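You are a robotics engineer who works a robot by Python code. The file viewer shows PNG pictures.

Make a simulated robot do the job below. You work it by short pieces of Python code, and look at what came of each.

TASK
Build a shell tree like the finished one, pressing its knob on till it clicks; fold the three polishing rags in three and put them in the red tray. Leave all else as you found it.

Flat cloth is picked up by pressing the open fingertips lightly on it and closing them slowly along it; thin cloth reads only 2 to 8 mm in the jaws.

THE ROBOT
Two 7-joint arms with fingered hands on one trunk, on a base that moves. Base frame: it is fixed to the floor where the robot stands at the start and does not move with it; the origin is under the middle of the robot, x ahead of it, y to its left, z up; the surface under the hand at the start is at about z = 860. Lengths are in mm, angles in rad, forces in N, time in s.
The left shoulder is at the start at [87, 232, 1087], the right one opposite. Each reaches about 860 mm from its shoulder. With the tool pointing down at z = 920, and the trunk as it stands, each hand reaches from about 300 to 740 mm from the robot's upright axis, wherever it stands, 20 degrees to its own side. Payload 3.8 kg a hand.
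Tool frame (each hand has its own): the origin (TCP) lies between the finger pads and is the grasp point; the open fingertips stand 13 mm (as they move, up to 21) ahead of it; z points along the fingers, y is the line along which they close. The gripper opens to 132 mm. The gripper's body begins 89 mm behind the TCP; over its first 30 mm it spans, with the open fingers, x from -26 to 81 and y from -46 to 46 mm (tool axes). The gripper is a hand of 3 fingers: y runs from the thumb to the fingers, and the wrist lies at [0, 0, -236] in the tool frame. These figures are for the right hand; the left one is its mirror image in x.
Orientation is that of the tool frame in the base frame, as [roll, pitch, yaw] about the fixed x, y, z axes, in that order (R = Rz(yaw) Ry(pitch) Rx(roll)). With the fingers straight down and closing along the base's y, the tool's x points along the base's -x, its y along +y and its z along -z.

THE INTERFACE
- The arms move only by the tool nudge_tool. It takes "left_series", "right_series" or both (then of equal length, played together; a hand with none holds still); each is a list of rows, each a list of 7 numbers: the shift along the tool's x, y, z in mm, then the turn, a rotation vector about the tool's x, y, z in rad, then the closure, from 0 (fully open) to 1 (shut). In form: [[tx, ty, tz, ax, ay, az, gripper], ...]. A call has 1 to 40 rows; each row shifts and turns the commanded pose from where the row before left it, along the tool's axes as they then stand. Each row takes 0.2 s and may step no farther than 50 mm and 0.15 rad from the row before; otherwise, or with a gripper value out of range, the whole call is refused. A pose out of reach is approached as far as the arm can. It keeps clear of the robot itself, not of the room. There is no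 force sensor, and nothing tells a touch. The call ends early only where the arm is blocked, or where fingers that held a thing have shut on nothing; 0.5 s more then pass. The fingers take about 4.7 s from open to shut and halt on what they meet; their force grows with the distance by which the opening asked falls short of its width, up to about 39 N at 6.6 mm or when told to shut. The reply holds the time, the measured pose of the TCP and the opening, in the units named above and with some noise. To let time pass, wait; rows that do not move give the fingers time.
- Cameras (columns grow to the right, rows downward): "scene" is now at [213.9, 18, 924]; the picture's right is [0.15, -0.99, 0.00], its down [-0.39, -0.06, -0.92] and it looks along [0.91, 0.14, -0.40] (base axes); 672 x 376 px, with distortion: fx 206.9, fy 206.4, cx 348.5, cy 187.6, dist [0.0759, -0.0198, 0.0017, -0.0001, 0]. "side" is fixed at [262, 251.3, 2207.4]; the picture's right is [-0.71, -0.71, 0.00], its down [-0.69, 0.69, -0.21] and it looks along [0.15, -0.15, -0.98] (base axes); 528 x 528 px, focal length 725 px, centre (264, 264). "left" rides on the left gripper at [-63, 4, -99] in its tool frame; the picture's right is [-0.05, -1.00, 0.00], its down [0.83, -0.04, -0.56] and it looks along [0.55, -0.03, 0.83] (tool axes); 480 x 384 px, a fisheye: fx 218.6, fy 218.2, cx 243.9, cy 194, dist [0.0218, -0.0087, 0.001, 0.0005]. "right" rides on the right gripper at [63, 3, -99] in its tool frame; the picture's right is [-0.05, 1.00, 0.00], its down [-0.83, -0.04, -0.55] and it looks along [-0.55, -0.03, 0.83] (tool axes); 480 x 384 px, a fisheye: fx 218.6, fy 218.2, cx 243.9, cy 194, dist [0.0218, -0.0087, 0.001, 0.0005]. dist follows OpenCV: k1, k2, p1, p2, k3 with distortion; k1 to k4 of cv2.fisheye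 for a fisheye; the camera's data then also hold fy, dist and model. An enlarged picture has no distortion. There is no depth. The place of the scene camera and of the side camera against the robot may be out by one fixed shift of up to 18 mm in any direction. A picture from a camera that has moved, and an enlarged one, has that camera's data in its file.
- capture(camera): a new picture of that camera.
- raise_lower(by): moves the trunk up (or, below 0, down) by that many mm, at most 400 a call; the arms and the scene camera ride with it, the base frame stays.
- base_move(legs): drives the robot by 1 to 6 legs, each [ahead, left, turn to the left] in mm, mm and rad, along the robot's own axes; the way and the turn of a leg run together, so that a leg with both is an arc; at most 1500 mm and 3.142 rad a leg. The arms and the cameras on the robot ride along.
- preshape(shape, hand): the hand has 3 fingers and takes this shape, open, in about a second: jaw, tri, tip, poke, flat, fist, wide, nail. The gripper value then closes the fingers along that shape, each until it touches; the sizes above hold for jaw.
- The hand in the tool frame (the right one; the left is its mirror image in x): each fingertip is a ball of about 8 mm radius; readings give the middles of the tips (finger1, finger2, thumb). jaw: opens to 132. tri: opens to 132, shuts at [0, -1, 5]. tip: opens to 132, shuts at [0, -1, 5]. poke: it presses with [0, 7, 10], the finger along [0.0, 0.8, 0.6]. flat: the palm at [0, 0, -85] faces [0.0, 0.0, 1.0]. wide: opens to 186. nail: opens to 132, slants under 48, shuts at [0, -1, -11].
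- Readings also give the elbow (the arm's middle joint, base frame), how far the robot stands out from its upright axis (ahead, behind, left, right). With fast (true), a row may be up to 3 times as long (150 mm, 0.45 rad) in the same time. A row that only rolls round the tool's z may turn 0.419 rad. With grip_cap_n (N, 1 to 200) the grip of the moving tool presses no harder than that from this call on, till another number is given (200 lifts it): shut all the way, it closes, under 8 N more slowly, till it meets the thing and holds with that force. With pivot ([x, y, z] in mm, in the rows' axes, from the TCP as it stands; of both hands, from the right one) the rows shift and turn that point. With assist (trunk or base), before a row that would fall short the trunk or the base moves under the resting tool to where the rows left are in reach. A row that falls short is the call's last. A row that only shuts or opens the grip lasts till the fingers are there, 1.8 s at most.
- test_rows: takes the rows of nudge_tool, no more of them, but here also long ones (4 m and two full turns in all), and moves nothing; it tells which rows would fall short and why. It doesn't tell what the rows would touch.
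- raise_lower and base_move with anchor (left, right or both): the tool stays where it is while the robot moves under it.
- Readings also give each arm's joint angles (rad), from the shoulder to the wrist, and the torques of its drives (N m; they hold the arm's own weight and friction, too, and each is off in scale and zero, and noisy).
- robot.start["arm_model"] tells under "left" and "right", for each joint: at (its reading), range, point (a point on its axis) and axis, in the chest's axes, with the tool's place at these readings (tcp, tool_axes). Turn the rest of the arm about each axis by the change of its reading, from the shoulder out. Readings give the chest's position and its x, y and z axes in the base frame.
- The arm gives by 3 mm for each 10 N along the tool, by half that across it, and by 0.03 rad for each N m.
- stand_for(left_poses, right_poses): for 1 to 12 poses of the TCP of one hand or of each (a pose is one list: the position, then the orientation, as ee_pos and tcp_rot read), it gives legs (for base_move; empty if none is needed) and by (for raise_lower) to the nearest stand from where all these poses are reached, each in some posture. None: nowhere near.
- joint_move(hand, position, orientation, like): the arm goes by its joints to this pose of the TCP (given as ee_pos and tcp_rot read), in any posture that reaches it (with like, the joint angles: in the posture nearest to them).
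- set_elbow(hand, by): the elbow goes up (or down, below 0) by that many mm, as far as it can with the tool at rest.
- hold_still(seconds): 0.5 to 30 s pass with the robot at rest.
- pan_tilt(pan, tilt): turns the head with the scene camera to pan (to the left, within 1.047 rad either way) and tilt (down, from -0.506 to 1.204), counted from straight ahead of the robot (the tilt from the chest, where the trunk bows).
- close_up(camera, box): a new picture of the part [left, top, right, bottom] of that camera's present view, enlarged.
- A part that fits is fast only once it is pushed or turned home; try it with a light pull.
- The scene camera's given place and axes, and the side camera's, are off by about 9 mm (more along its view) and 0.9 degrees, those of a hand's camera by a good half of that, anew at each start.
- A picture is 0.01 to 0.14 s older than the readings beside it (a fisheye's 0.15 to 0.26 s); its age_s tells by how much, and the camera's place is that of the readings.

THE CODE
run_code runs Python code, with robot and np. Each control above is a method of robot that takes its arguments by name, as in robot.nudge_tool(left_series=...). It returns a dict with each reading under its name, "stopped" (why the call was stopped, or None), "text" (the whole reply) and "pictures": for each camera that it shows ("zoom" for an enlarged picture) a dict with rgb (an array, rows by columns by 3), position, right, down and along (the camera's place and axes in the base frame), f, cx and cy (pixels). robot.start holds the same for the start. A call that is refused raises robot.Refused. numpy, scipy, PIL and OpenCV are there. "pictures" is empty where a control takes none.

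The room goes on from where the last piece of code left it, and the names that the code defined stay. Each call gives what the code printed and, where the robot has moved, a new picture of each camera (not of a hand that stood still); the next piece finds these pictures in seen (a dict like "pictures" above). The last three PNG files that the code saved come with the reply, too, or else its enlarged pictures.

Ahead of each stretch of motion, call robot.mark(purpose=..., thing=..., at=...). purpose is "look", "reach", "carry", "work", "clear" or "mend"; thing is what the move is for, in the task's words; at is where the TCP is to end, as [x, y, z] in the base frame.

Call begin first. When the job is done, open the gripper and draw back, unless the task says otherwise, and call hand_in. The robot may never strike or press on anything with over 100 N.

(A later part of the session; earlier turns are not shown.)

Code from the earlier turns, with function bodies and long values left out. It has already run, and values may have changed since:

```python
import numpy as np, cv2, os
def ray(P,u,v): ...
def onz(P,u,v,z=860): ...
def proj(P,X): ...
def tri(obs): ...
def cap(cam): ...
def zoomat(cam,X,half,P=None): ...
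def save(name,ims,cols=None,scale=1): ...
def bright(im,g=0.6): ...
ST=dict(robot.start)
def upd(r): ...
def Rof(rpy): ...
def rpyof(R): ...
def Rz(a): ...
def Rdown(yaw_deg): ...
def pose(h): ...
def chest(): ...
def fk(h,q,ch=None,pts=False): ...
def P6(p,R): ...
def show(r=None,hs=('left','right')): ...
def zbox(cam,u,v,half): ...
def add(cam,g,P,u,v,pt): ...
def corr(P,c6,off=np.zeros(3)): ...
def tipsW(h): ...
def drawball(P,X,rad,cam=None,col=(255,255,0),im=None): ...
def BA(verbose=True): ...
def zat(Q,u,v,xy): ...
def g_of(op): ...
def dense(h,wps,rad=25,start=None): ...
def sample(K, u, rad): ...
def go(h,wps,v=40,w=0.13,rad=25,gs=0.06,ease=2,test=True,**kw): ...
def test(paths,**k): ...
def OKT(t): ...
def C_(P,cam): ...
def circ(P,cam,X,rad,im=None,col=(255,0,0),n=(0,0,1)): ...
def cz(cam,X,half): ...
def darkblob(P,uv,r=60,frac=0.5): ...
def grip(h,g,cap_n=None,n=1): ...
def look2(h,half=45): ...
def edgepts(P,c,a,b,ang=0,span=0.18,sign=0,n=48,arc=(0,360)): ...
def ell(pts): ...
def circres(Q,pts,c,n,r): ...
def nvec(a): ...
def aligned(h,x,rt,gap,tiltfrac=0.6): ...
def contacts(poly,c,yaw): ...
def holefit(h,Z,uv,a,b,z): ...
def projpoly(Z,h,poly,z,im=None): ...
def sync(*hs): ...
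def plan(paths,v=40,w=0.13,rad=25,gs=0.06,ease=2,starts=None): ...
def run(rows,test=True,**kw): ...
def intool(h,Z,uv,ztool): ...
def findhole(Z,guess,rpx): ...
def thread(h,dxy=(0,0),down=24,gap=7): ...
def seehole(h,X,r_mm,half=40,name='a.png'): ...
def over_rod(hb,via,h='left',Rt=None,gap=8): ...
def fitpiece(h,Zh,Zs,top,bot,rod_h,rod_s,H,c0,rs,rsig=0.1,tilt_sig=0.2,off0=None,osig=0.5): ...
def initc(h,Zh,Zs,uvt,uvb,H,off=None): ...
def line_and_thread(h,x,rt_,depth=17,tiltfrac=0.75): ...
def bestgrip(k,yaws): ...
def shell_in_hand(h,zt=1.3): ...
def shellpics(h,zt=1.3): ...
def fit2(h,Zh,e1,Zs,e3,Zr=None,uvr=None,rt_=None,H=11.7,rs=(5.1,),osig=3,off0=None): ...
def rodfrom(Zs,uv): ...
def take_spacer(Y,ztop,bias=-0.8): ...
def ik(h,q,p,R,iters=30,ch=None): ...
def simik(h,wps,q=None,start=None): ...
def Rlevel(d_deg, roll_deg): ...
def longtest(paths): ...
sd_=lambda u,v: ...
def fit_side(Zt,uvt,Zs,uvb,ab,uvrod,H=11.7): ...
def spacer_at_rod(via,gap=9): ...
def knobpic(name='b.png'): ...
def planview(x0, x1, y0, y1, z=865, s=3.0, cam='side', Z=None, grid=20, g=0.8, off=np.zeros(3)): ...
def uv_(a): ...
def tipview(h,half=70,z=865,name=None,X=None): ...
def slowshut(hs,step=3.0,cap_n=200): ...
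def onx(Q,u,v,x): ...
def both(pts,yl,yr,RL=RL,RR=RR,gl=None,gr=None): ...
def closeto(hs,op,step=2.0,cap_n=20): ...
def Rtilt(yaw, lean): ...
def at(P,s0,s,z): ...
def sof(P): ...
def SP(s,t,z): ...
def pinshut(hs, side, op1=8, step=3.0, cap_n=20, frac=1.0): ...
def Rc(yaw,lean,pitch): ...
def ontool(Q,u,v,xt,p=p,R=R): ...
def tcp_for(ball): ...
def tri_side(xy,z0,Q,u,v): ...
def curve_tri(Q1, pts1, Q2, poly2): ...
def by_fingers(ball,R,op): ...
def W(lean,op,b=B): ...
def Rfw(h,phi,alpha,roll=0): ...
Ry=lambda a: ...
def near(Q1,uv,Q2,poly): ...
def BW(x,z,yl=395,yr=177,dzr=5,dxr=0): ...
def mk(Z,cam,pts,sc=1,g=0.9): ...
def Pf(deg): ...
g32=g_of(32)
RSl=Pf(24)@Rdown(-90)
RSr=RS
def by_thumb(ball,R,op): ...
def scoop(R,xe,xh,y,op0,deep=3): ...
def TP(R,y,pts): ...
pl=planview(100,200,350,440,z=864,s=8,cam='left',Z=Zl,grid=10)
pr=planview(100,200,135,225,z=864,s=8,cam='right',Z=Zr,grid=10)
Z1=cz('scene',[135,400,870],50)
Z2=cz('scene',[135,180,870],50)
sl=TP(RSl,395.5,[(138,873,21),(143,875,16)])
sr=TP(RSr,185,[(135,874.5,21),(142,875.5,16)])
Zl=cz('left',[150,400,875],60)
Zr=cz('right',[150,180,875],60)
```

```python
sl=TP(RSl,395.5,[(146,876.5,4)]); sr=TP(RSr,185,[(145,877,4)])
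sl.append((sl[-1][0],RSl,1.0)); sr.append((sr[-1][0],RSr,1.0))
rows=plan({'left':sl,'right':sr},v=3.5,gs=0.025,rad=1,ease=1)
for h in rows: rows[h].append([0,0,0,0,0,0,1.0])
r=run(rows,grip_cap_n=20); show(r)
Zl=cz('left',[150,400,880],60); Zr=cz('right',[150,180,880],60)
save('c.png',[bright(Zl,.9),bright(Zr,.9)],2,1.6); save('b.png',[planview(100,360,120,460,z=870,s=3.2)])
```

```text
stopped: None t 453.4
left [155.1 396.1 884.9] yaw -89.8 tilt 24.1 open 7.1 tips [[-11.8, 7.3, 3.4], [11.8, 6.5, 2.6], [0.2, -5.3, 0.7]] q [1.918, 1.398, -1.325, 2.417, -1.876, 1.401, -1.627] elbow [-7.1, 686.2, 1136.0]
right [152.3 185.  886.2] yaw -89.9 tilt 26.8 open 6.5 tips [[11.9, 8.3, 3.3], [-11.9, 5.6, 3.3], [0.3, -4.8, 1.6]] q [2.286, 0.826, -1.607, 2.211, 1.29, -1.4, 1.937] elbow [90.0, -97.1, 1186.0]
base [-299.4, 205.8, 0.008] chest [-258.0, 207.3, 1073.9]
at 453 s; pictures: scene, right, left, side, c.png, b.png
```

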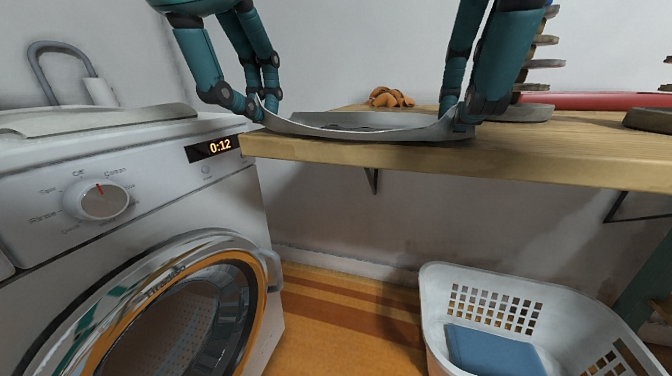

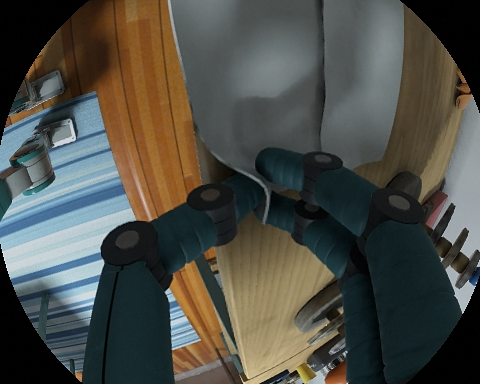

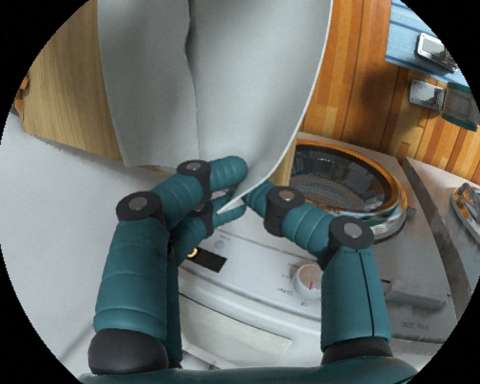

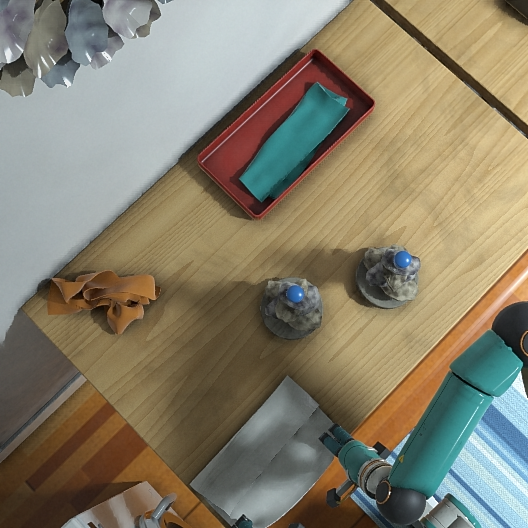

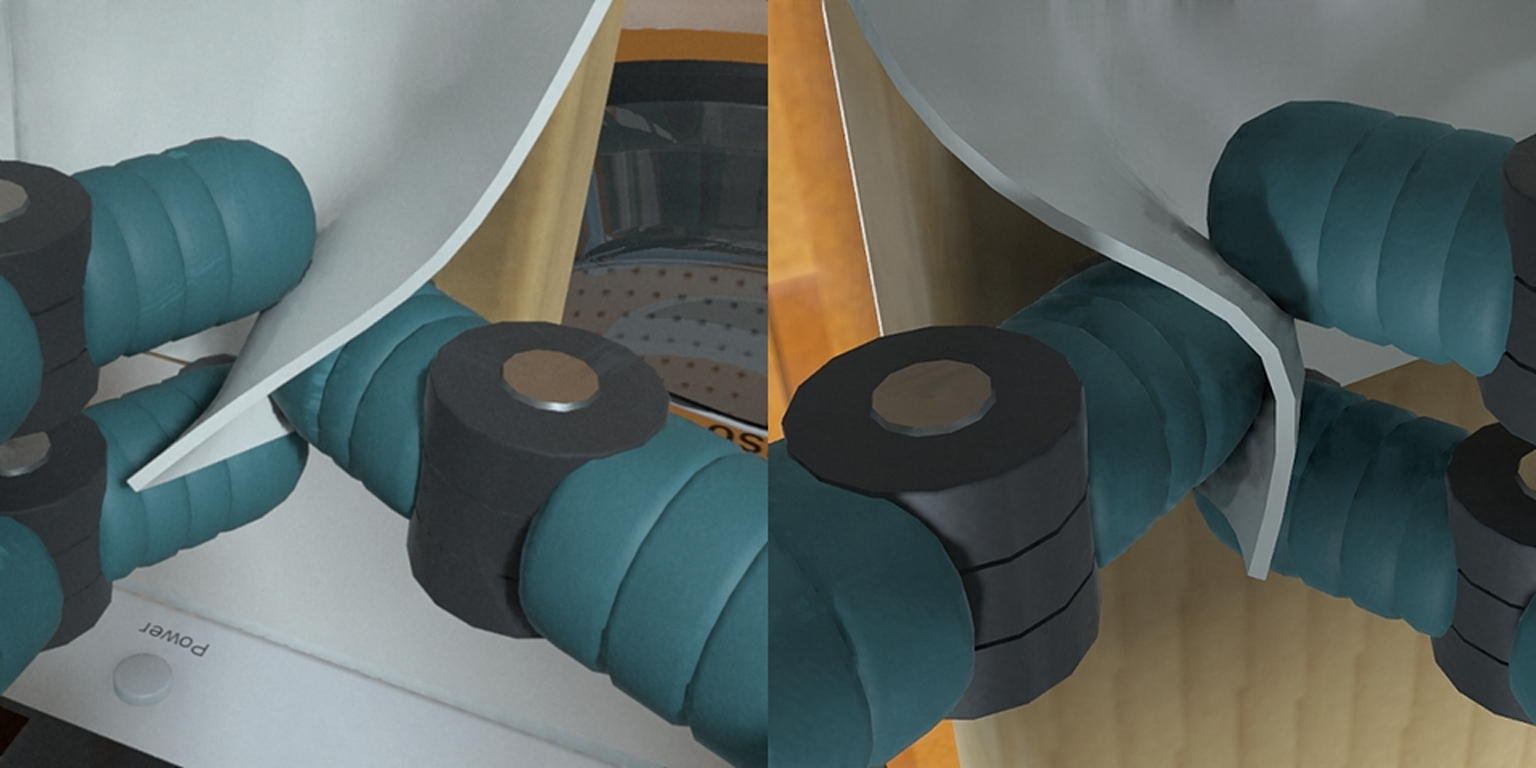

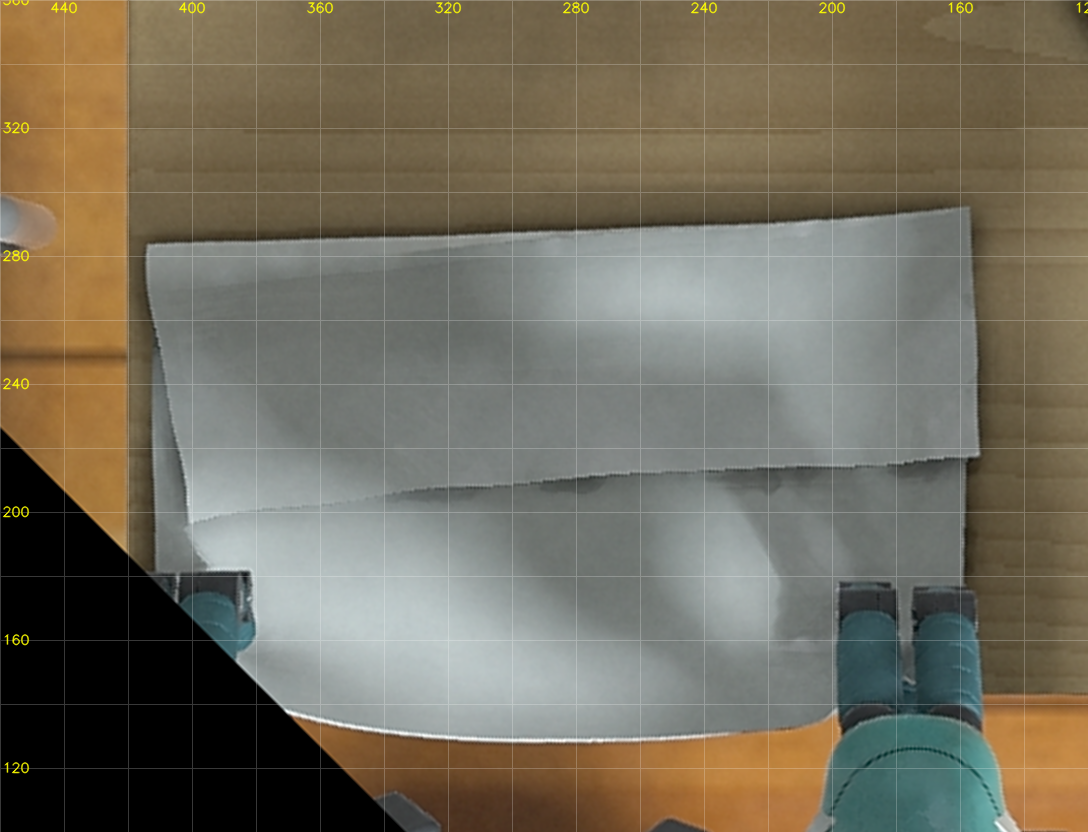

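```python
robot.mark(purpose='work',thing='white polishing rag: fold the second third over',at=[248,182,894])
RD=Rdown(-90)
arcL=[(171,396.5,902,16),(196,397,914,3),(219,397,908,-9),(234,397,894,-18)]
arcR=[(173,184,907,18),(204,183,921,4),(232,182,912,-9),(248,182,894,-18)]
paths={'left':[(np.array([x,y,z],float),Pf(p)@RD,1.0) for x,y,z,p in arcL],'right':[(np.array([x,y,z],float),Pf(p)@RD,1.0) for x,y,z,p in arcR]}
longtest(paths); simik('left',paths['left']); simik('right',paths['right'])
rows=plan(paths,v=9,w=0.06,rad=10); print(len(rows['left']))
r=run(rows,grip_cap_n=20); show(r)
Zs=cz('scene',[240,290,885],170)
save('a.png',[bright(Zs,0.9)],1,2); save('b.png',[planview(120,340,120,460,z=875,s=3.2)])
```

```text
every row is in reach
left fingertips at the last pose, as now bent (base frame): [[240.0, 385.0, 889.0], [240.0, 409.0, 889.0], [229.0, 397.0, 894.0]]
right fingertips at the last pose, as now bent (base frame): [[254.0, 194.0, 889.0], [252.0, 170.0, 890.0], [242.0, 182.0, 895.0]]
   [1.97, 1.36, -1.3, 2.23, -1.65, 1.43, -1.8] err 0.000 elbow [   1.5  676.4 1144. ]
   [2.01, 1.26, -1.31, 1.92, -1.42, 1.55, -2.03] err 0.000 elbow [  26.2  651.2 1144.3]
   [2.01, 1.12, -1.34, 1.6, -1.28, 1.67, -2.21] err 0.000 elbow [  54.1  617.6 1134.3]
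   [2.0, 1.0, -1.38, 1.34, -1.21, 1.77, -2.34] err 0.000 elbow [  74.8  585.4 1121.1]
   [2.29, 0.87, -1.55, 2.03, 1.52, -1.37, 1.68] err 0.000 elbow [  84.8 -108.9 1190.2]
   [2.25, 0.83, -1.5, 1.7, 1.79, -1.45, 1.34] err 0.000 elbow [  90.9  -99.2 1179.3]
   [2.2, 0.71, -1.49, 1.32, 1.96, -1.59, 1.08] err 0.000 elbow [ 103.5  -67.  1154.6]
   [2.15, 0.58, -1.51, 1.01, 2.04, -1.71, 0.9] err 0.000 elbow [ 110.7  -30.3 1129.6]
16
   right measured - commanded [-1.6 -0.5 -0.2] ang 0.001
stopped: None t 456.9
left [234.3 397.4 893.8] yaw -89.9 tilt 18.1 open 4.1 tips [[-12.1, 6.8, 4.5], [11.9, 6.0, 2.9], [0.2, -5.3, 0.7]] q [1.972, 0.99, -1.337, 1.337, -1.236, 1.792, -2.335] elbow [75.1, 585.9, 1115.2]
right [246.4 181.5 893.8] yaw -90.0 tilt 18.1 open 6.1 tips [[11.9, 8.3, 3.3], [-11.9, 5.6, 3.3], [0.1, -4.2, 0.6]] q [2.133, 0.585, -1.482, 1.025, 2.019, -1.717, 0.908] elbow [111.1, -33.1, 1127.0]
base [-299.4, 205.8, 0.008] chest [-257.9, 207.2, 1074.8]
at 457 s; pictures: scene, right, left, side, a.png, b.png
```

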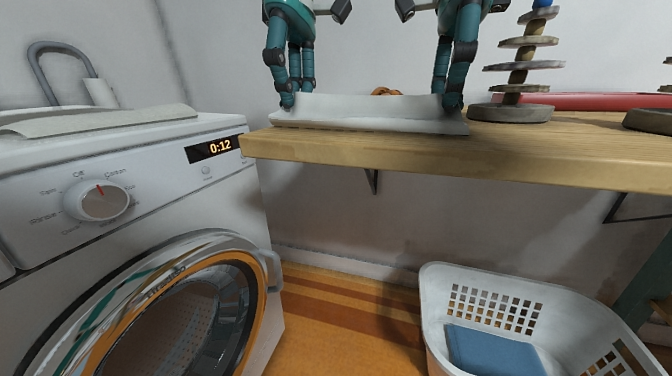

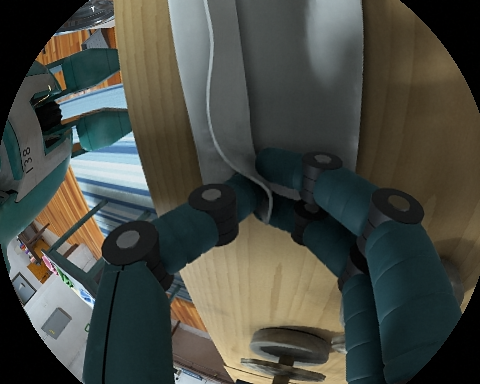

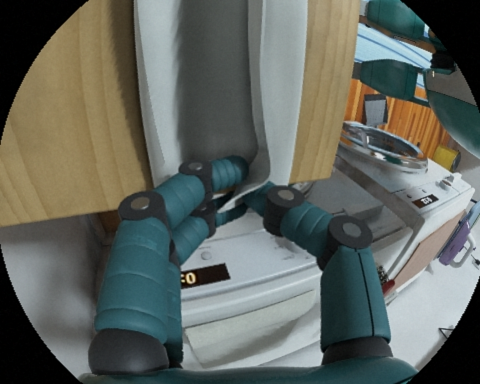

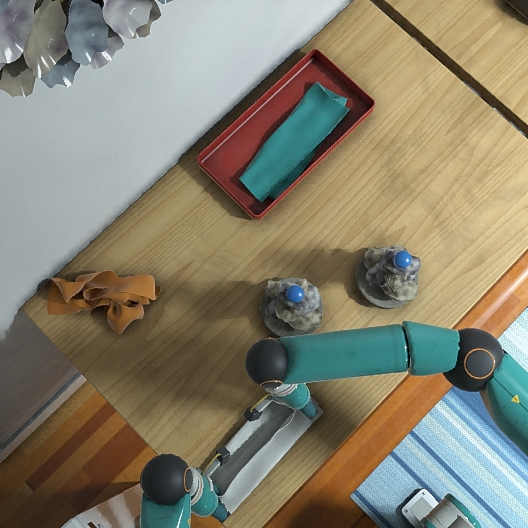

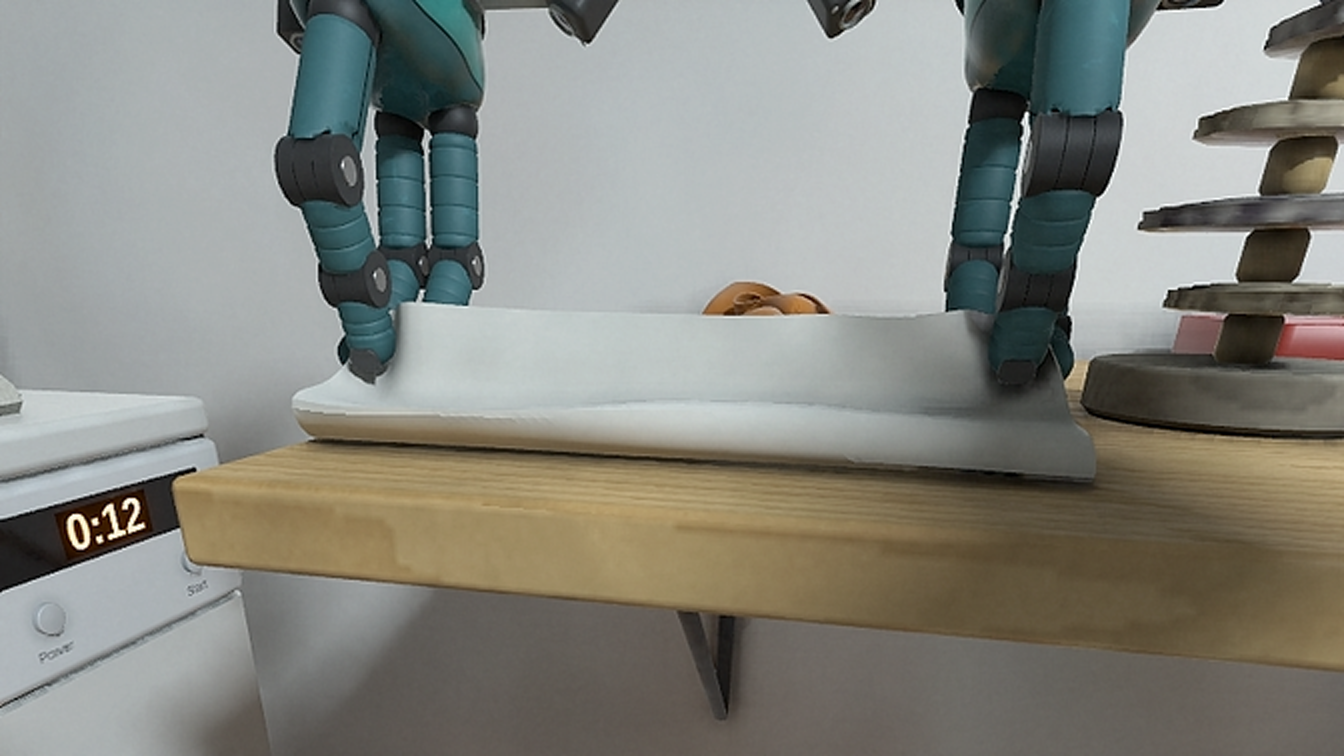

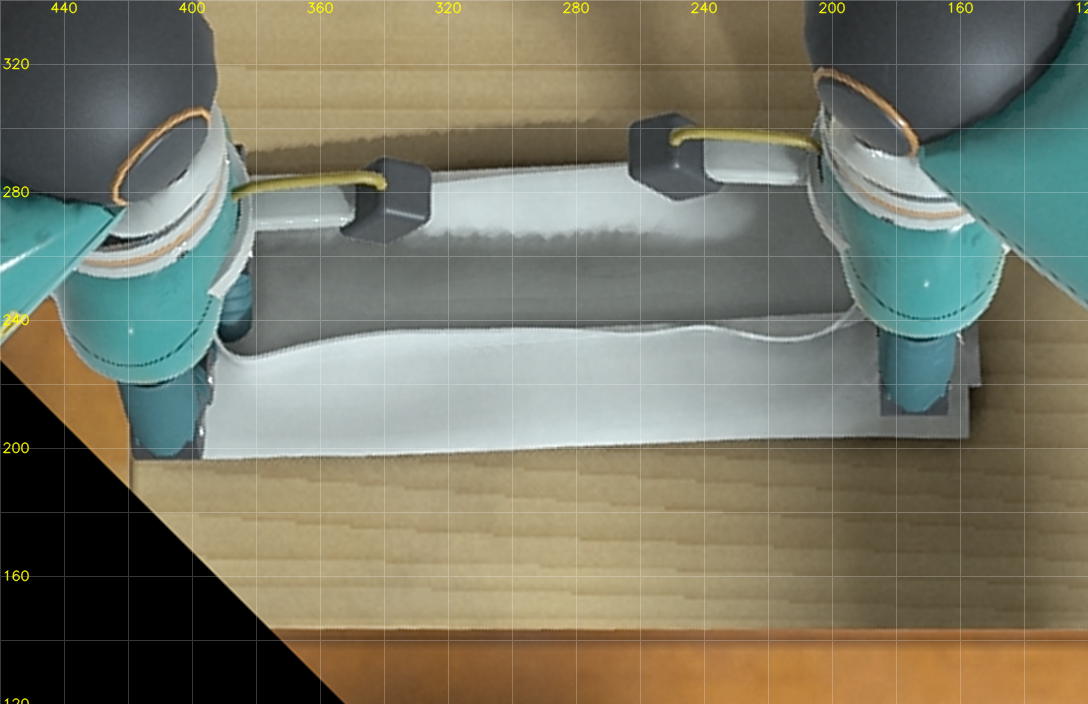

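```python
robot.mark(purpose='clear',thing='white polishing rag: let go of the second fold',at=[285,182,912])
relL=[(np.array([246,397,899.]),Pf(-14)@RD,g_of(20)),(np.array([260,397,903.]),Pf(-8)@RD,g32),(np.array([274,397,912.]),Pf(-3)@RD,g32)]
relR=[(np.array([259,182,899.]),Pf(-14)@RD,g_of(20)),(np.array([272,182,903.]),Pf(-8)@RD,g32),(np.array([285,182,912.]),Pf(-3)@RD,g32)]
rows=plan({'left':relL,'right':relR},v=6,gs=0.035,rad=5); print(len(rows['left']))
r=run(rows,grip_cap_n=20); show(r)
Zs=cz('scene',[240,290,885],170)
save('a.png',[bright(Zs,0.9)],1,2); save('b.png',[planview(120,340,120,460,z=875,s=3.2)])
print(ST["left joints allow a turn about the tool's z of"],ST["right joints allow a turn about the tool's z of"])
```

```text
12
   right measured - commanded [-0.6 -0.2  1.5] ang 0.002
stopped: None t 460.2
left [274.4 397.6 911.7] yaw -90.0 tilt 2.9 open 30.3 tips [[-12.0, 24.0, 6.0], [11.9, 23.9, 5.0], [0.3, -24.9, 3.4]] q [2.032, 1.051, -1.354, 1.438, -1.372, 1.632, -2.304] elbow [65.1, 598.0, 1134.9]
right [284.4 181.8 913.5] yaw -89.9 tilt 3.1 open 31.3 tips [[11.4, 22.8, 5.5], [-12.1, 22.4, 4.6], [0.0, -25.8, 4.1]] q [2.204, 0.651, -1.517, 1.157, 1.883, -1.557, 0.969] elbow [105.0, -47.9, 1154.0]
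base [-299.4, 205.8, 0.008] chest [-258.1, 207.2, 1074.9]
[0.698, -5.411] [2.094, -4.014]
at 460 s; pictures: scene, right, left, side, a.png, b.png
```

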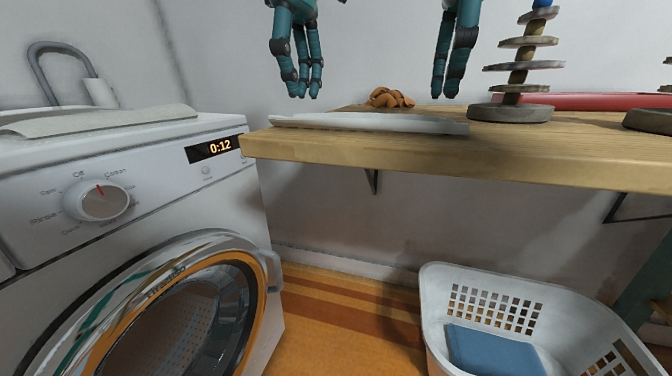

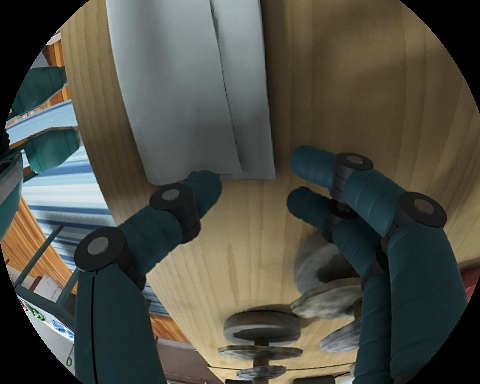

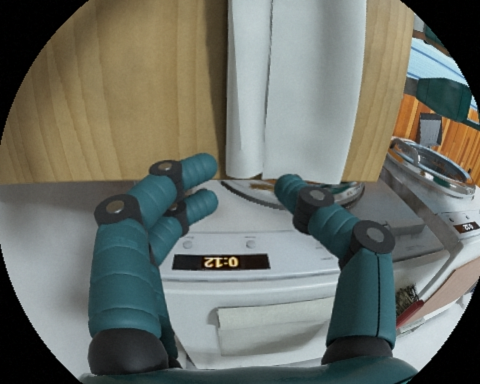

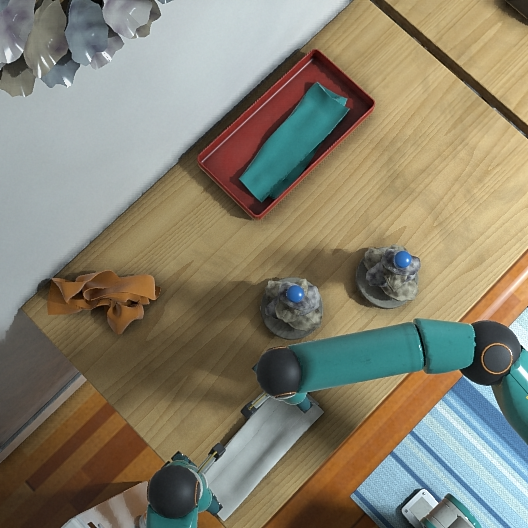

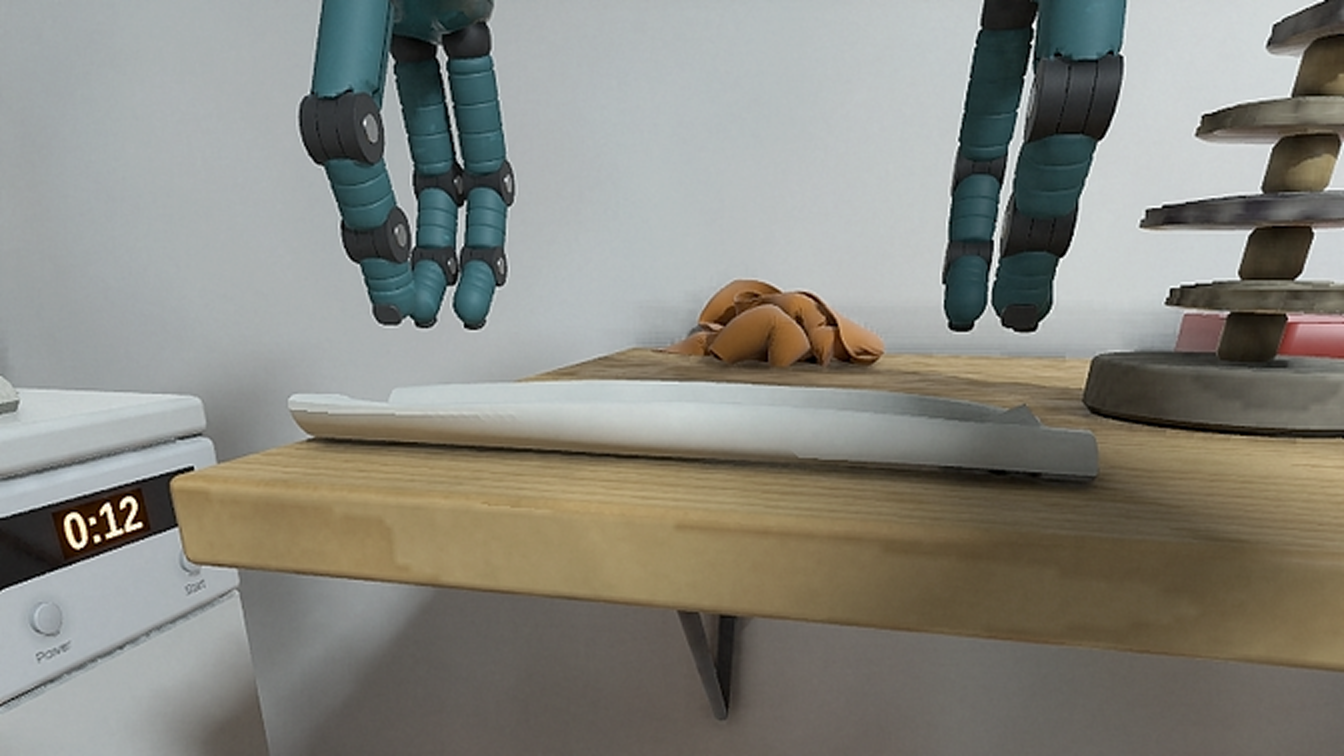

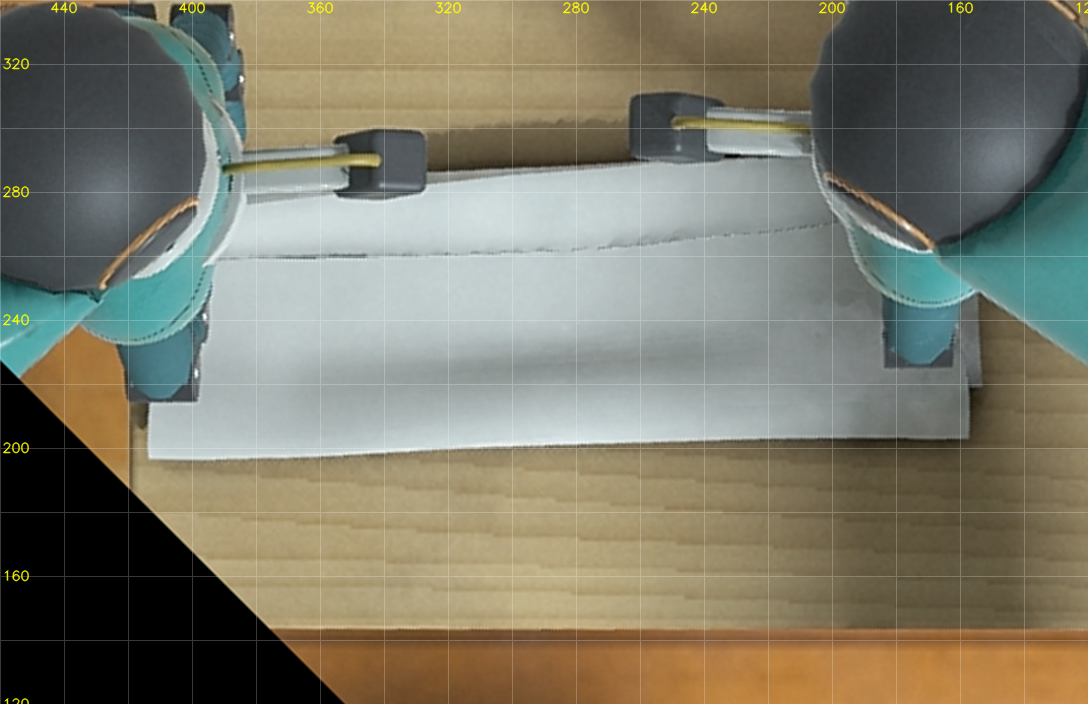

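```python
def TF(R,x,pts): return [(np.array([x,y,z],float)-R@np.array([0,op/2+8.5,5.5]),R,g_of(op+1.3)) for y,z,op in pts]
RLs=Rtilt(0,30); RRc=Rtilt(2,-4)
preL=TF(RLs,240,[(436,872,62)])[0]; print(preL[0])
robot.mark(purpose='reach',thing='ends of the folded white polishing rag',at=[240,400,880])
paths={'left':[(np.array([256,402,917.]),Rtilt(-40,12),g_of(48)),preL],'right':[(np.array([265,190,917.]),Rtilt(-44,-2),g_of(34)),(np.array([247,197,912.]),RRc,g_of(36))]}
longtest(paths); simik('left',paths['left']); simik('right',paths['right'])
r=run(plan(paths,v=10,w=0.14,gs=0.04)); show(r); print(tipsW('left'))
Zl=cz('left',[240,395,867],100)
pl=planview(180,310,340,450,z=862,s=6,cam='left',Z=Zl,grid=10)
save('a.png',[pl,planview(160,320,130,450,z=870,s=3.2)],2)
Z1=cz('scene',[200,400,870],70); save('b.png',[mk(Z1,'scene',tipsW('left'),1.8)])
```

```text
[240.  404.5 896.5]
every row is in reach
left fingertips at the last pose, as now bent (base frame): [[253.0, 423.0, 879.0], [229.0, 423.0, 880.0], [240.0, 381.0, 905.0]]
right fingertips at the last pose, as now bent (base frame): [[234.0, 220.0, 909.0], [257.0, 221.0, 909.0], [247.0, 172.0, 907.0]]
   [2.01, 1.14, -1.36, 1.44, -1.19, 1.58, -1.51] err 0.000 elbow [  50.7  622.  1136.5]
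   [1.82, 1.39, -1.3, 1.67, -1.02, 1.18, -0.98] err 0.000 elbow [  -7.5  689.7 1118.7]
   [2.19, 0.72, -1.46, 1.37, 1.8, -1.51, 0.32] err 0.000 elbow [ 102.9  -70.9 1155.6]
   [2.14, 0.74, -1.39, 1.44, 1.79, -1.5, -0.44] err 0.000 elbow [ 103.7  -81.6 1143.2]
stopped: None t 463.7
left [240.5 404.5 896.9] yaw -0.0 tilt 29.9 open 62.2 tips [[-12.3, 39.3, 5.8], [12.0, 38.7, 5.5], [-0.1, -40.4, 4.2]] q [1.817, 1.386, -1.293, 1.665, -1.021, 1.187, -0.976] elbow [-7.1, 689.1, 1118.1]
right [246.1 197.  913. ] yaw 2.0 tilt 3.7 open 35.0 tips [[11.9, 26.0, 5.0], [-11.9, 25.4, 5.5], [0.3, -27.7, 4.1]] q [2.138, 0.742, -1.389, 1.44, 1.785, -1.508, -0.438] elbow [102.9, -81.1, 1144.1]
base [-299.4, 205.8, 0.008] chest [-258.2, 207.2, 1075.2]
[array([252.8, 435.7, 872.3]), array([228.5, 435.3, 872.9]), array([240.6, 367.4, 913.4])]
at 464 s; pictures: scene, right, left, side, b.png
```

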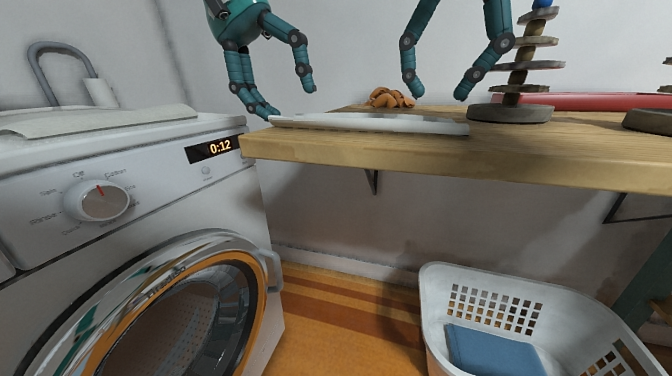

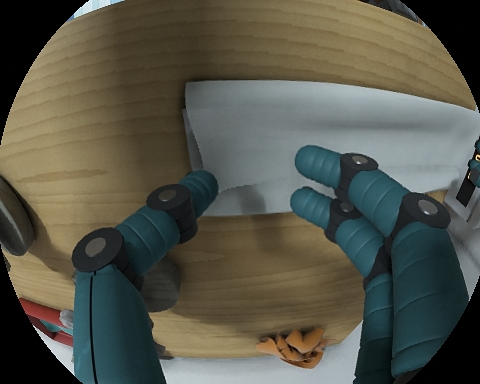

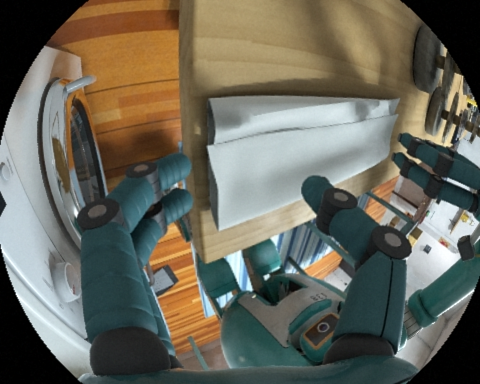

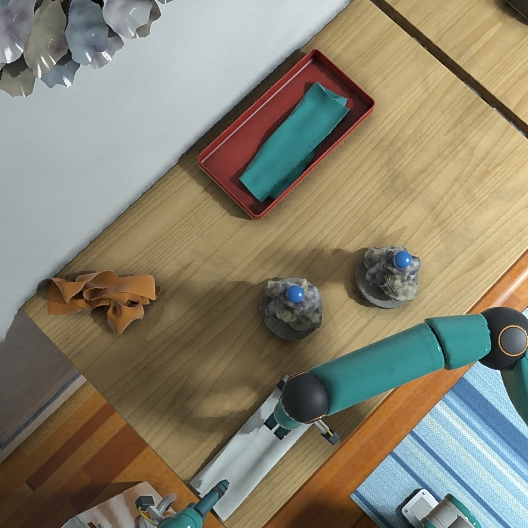

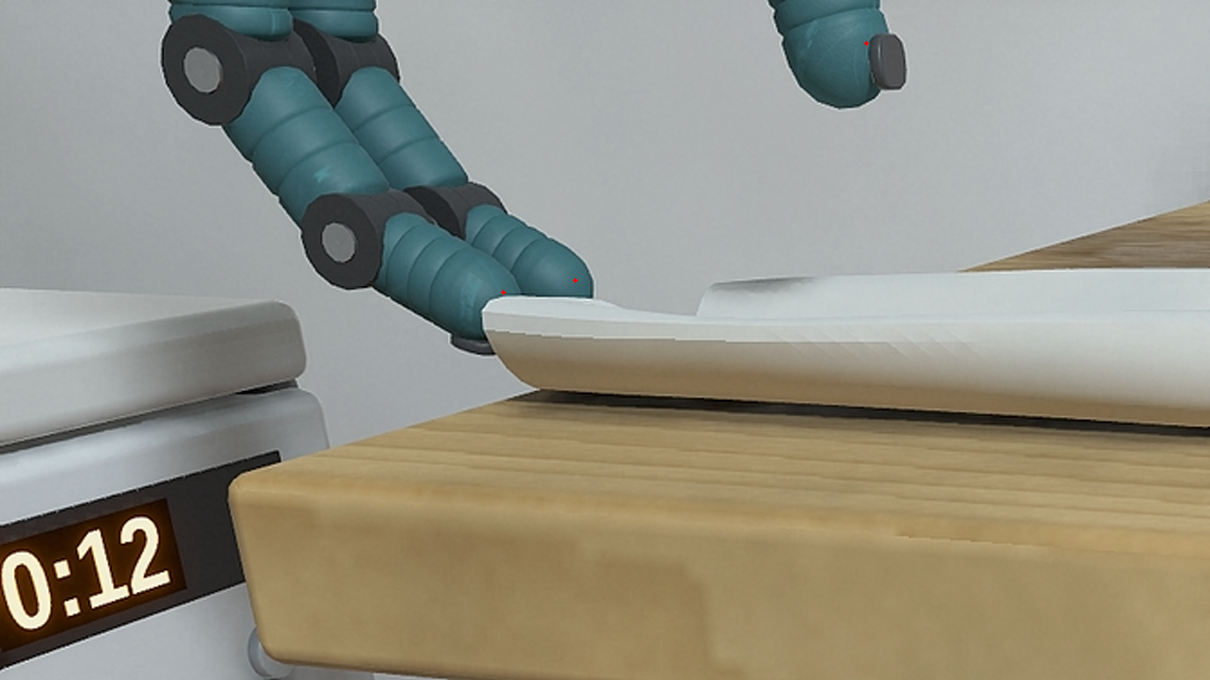

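```python
save('a.png',[pl,planview(160,320,130,450,z=870,s=3.2)],2)
save('c.png',[mk(Zl,'left',tipsW('left')+[[x,420,z] for x in range(150,330,15) for z in (861,)],2)])
```

```text
at 464 s; pictures: c.png
```

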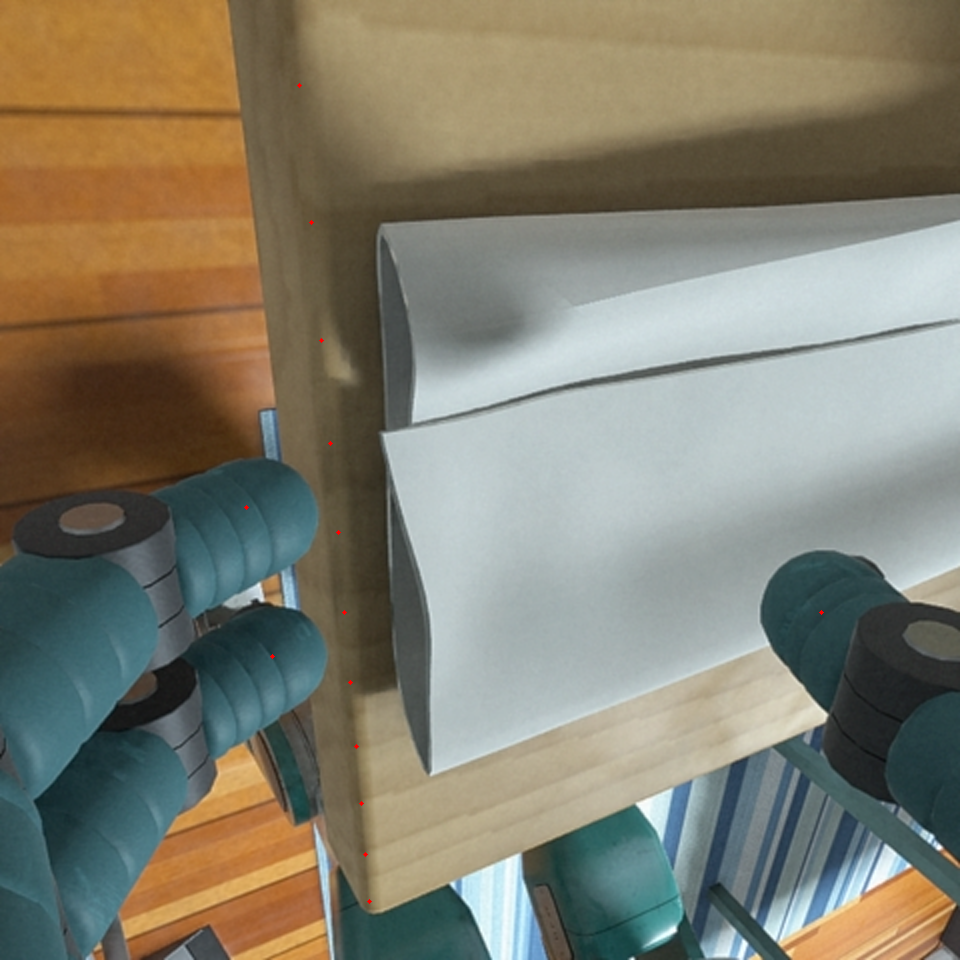

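```python
wl=TF(RLs,240,[(432,845,62),(431.5,831,62),(431.5,847,30)])
r=run(plan({'left':wl},v=6,gs=0.022,rad=2,ease=1)); print(tipsW('left'))
Zl=cz('left',[240,405,867],100); Z1=cz('scene',[220,400,870],70)
save('c.png',[mk(Zl,'left',tipsW('left')+[[x,420,861] for x in range(150,330,15)],1.6),mk(Z1,'scene',[],1.5)],2)
save('a.png',[planview(160,320,130,450,z=870,s=3.2)])
```

```text
[array([252.3, 432.3, 848.4]), array([228.1, 431.5, 848.4]), array([240.1, 391.2, 873.4])]
at 468 s; pictures: scene, left, side, a.png
```

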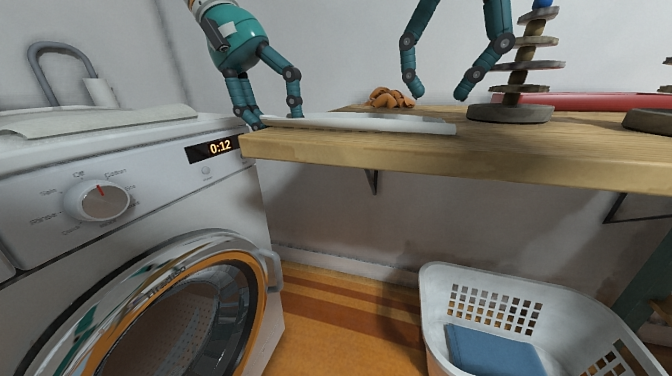

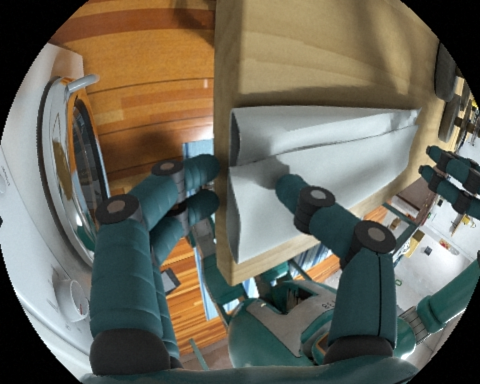

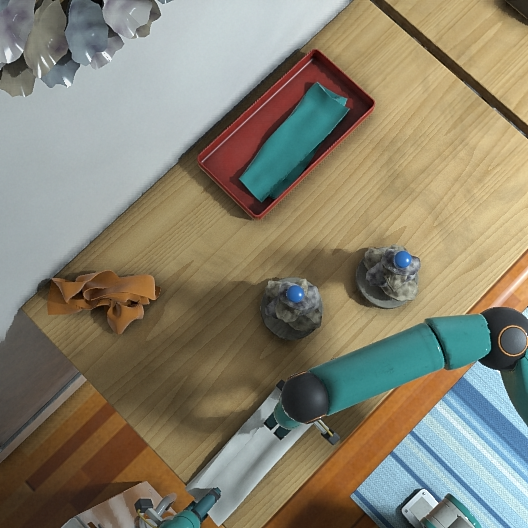

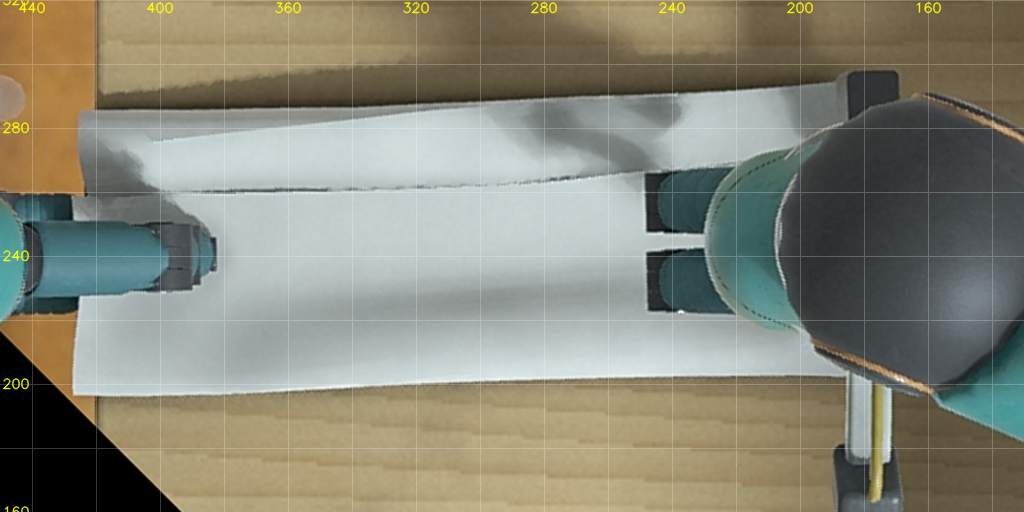

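```python
def TT(R,x,pts): return [(np.array([x,y,z],float)-R@np.array([0,-(op/2+9.5),4.2]),R,g_of(op+1.3)) for y,z,op in pts]
R44=Rtilt(0,44)
wl=TT(Rtilt(0,32),240,[(393,871.5,28)])+TT(R44,240,[(406.5,871.5,17.5)])
print([w[0]+w[1]@np.array([0,(1-w[2])*66+8,5.5]) for w in wl])
r=run(plan({'left':wl},v=4,w=0.05,gs=0.022,rad=1,ease=1)); print(tipsW('left'))
Zl=cz('left',[240,415,867],100); Z1=cz('scene',[220,415,870],70)
save('c.png',[mk(Zl,'left',tipsW('left')+[[x,420,861] for x in range(150,330,15)],1.6),mk(Z1,'scene',[],1.5)],2)
save('a.png',[planview(160,320,130,460,z=870,s=3.2)])
```

```text
[array([240. , 431.4, 845.9]), array([240. , 431.2, 845.8])]
[array([252.7, 432.5, 847.2]), array([227.8, 432. , 846.6]), array([239.9, 406.2, 873.4])]
at 470 s; pictures: scene, left, side, a.png
```

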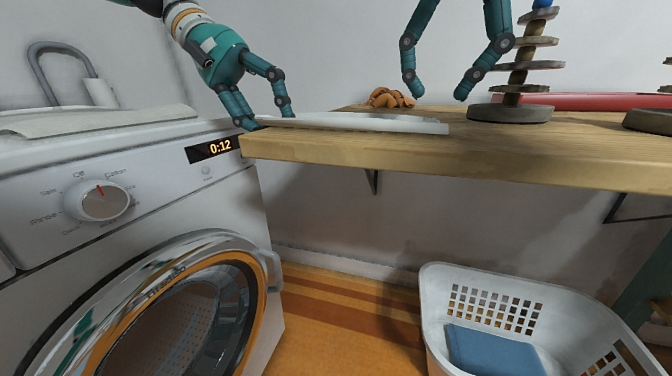

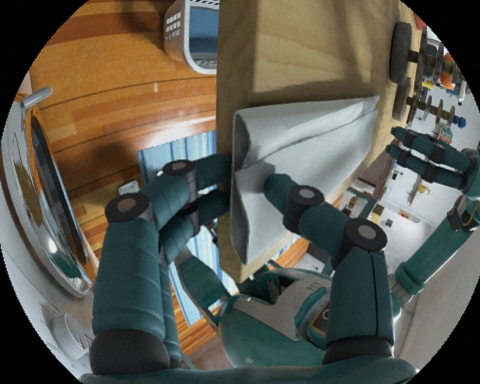

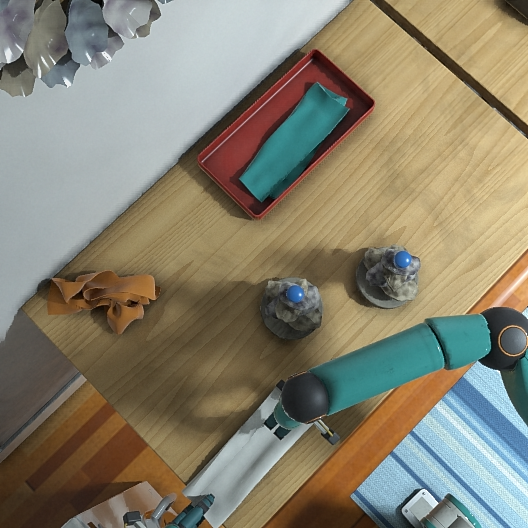

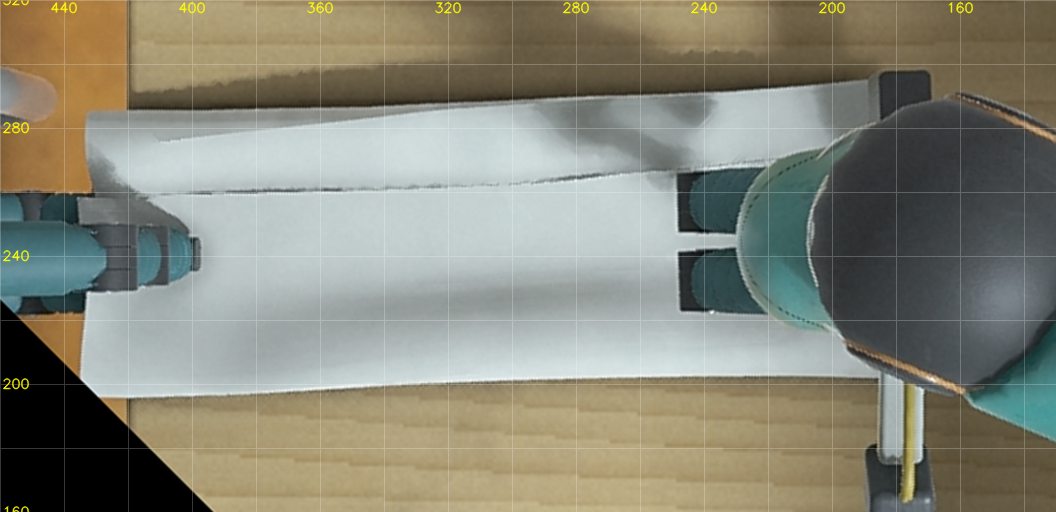

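```python
wl=TF(R44,240,[(431,850,15),(430,860,10),(426.5,868,9),(420.5,872,8)])
r=run(plan({'left':wl},v=4,w=0.05,gs=0.022,rad=2,ease=1)); print(tipsW('left'))
Zl=cz('left',[240,415,875],90); Z1=cz('scene',[220,415,875],60)
save('c.png',[mk(Zl,'left',[],1.6),mk(Z1,'scene',[],1.5)],2)
save('a.png',[planview(160,320,130,460,z=870,s=3.2)])
```

```text
[array([252.4, 421.2, 872. ]), array([228.5, 420.2, 872.4]), array([239.7, 403.8, 891.3])]
at 472 s; pictures: scene, left, side, a.png
```

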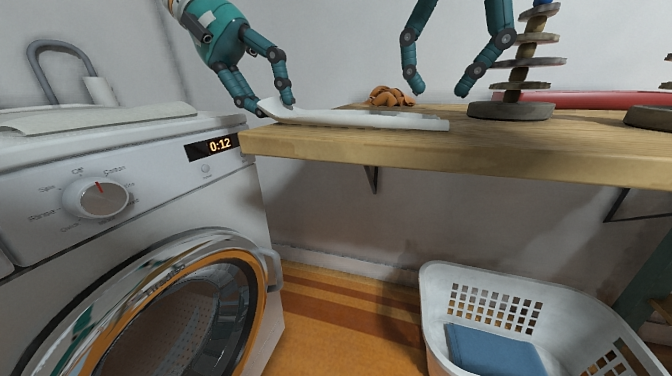

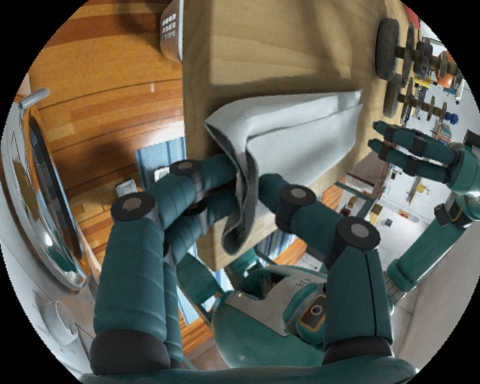

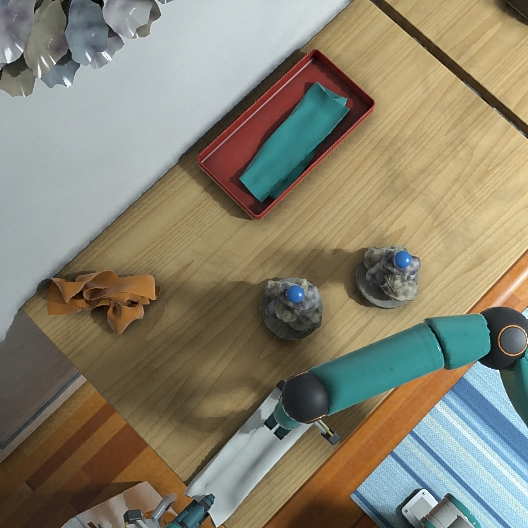

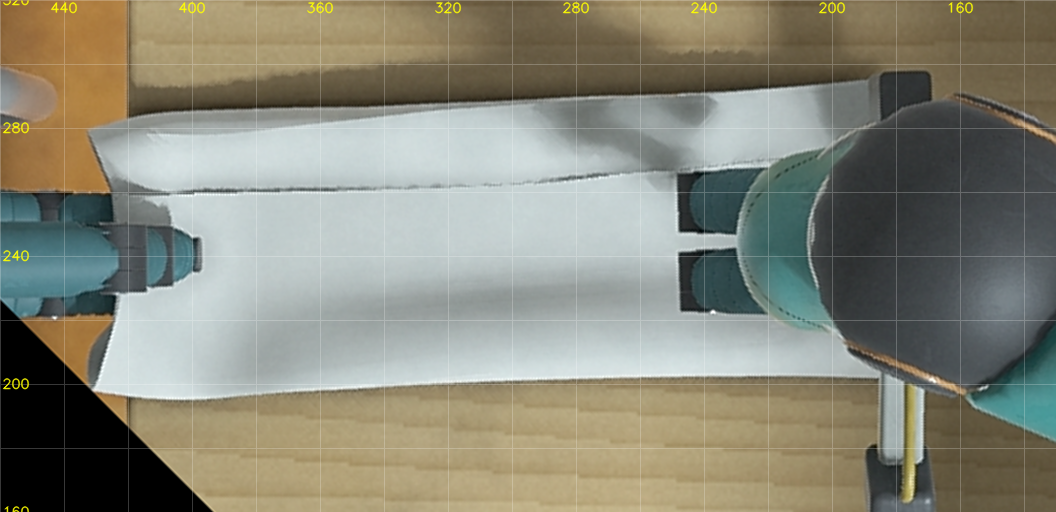

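```python
wl=TF(R44,240,[(417,873,2)]); wl=[(wl[0][0],R44,1.0)]
rows=plan({'left':wl},v=4,gs=0.022,rad=1,ease=1); rows['left'].append([0,0,0,0,0,0,1.0])
r=run(rows,grip_cap_n=20); show(r)
Zl=cz('left',[240,415,880],80); Zr=cz('right',[247,195,867],100)
save('c.png',[mk(Zl,'left',[],1.6),planview(180,310,140,260,z=865,s=6,cam='right',Z=Zr,grid=10)],2)
Z2=cz('scene',[220,190,875],70); save('a.png',[mk(Z2,'scene',tipsW('right'),1.6)])
```

```text
stopped: None t 473.3
left [239.6 414.8 884.5] yaw -0.1 tilt 44.1 open 5.1 tips [[-12.1, 8.1, 4.4], [11.9, 7.6, 4.4], [-0.1, -7.1, 1.6]] q [1.653, 1.445, -1.234, 1.607, -0.759, 1.091, -1.262] elbow [-27.1, 707.8, 1094.1]
right [246.  197.  912.7] yaw 1.9 tilt 3.7 open 35.0 tips [[11.9, 26.0, 5.0], [-11.9, 25.4, 5.5], [0.3, -27.7, 4.1]] q [2.149, 0.747, -1.386, 1.443, 1.789, -1.515, -0.433] elbow [103.9, -82.0, 1142.0]
base [-299.4, 205.8, 0.008] chest [-257.5, 207.3, 1071.7]
at 473 s; pictures: scene, left, side, c.png, a.png
```

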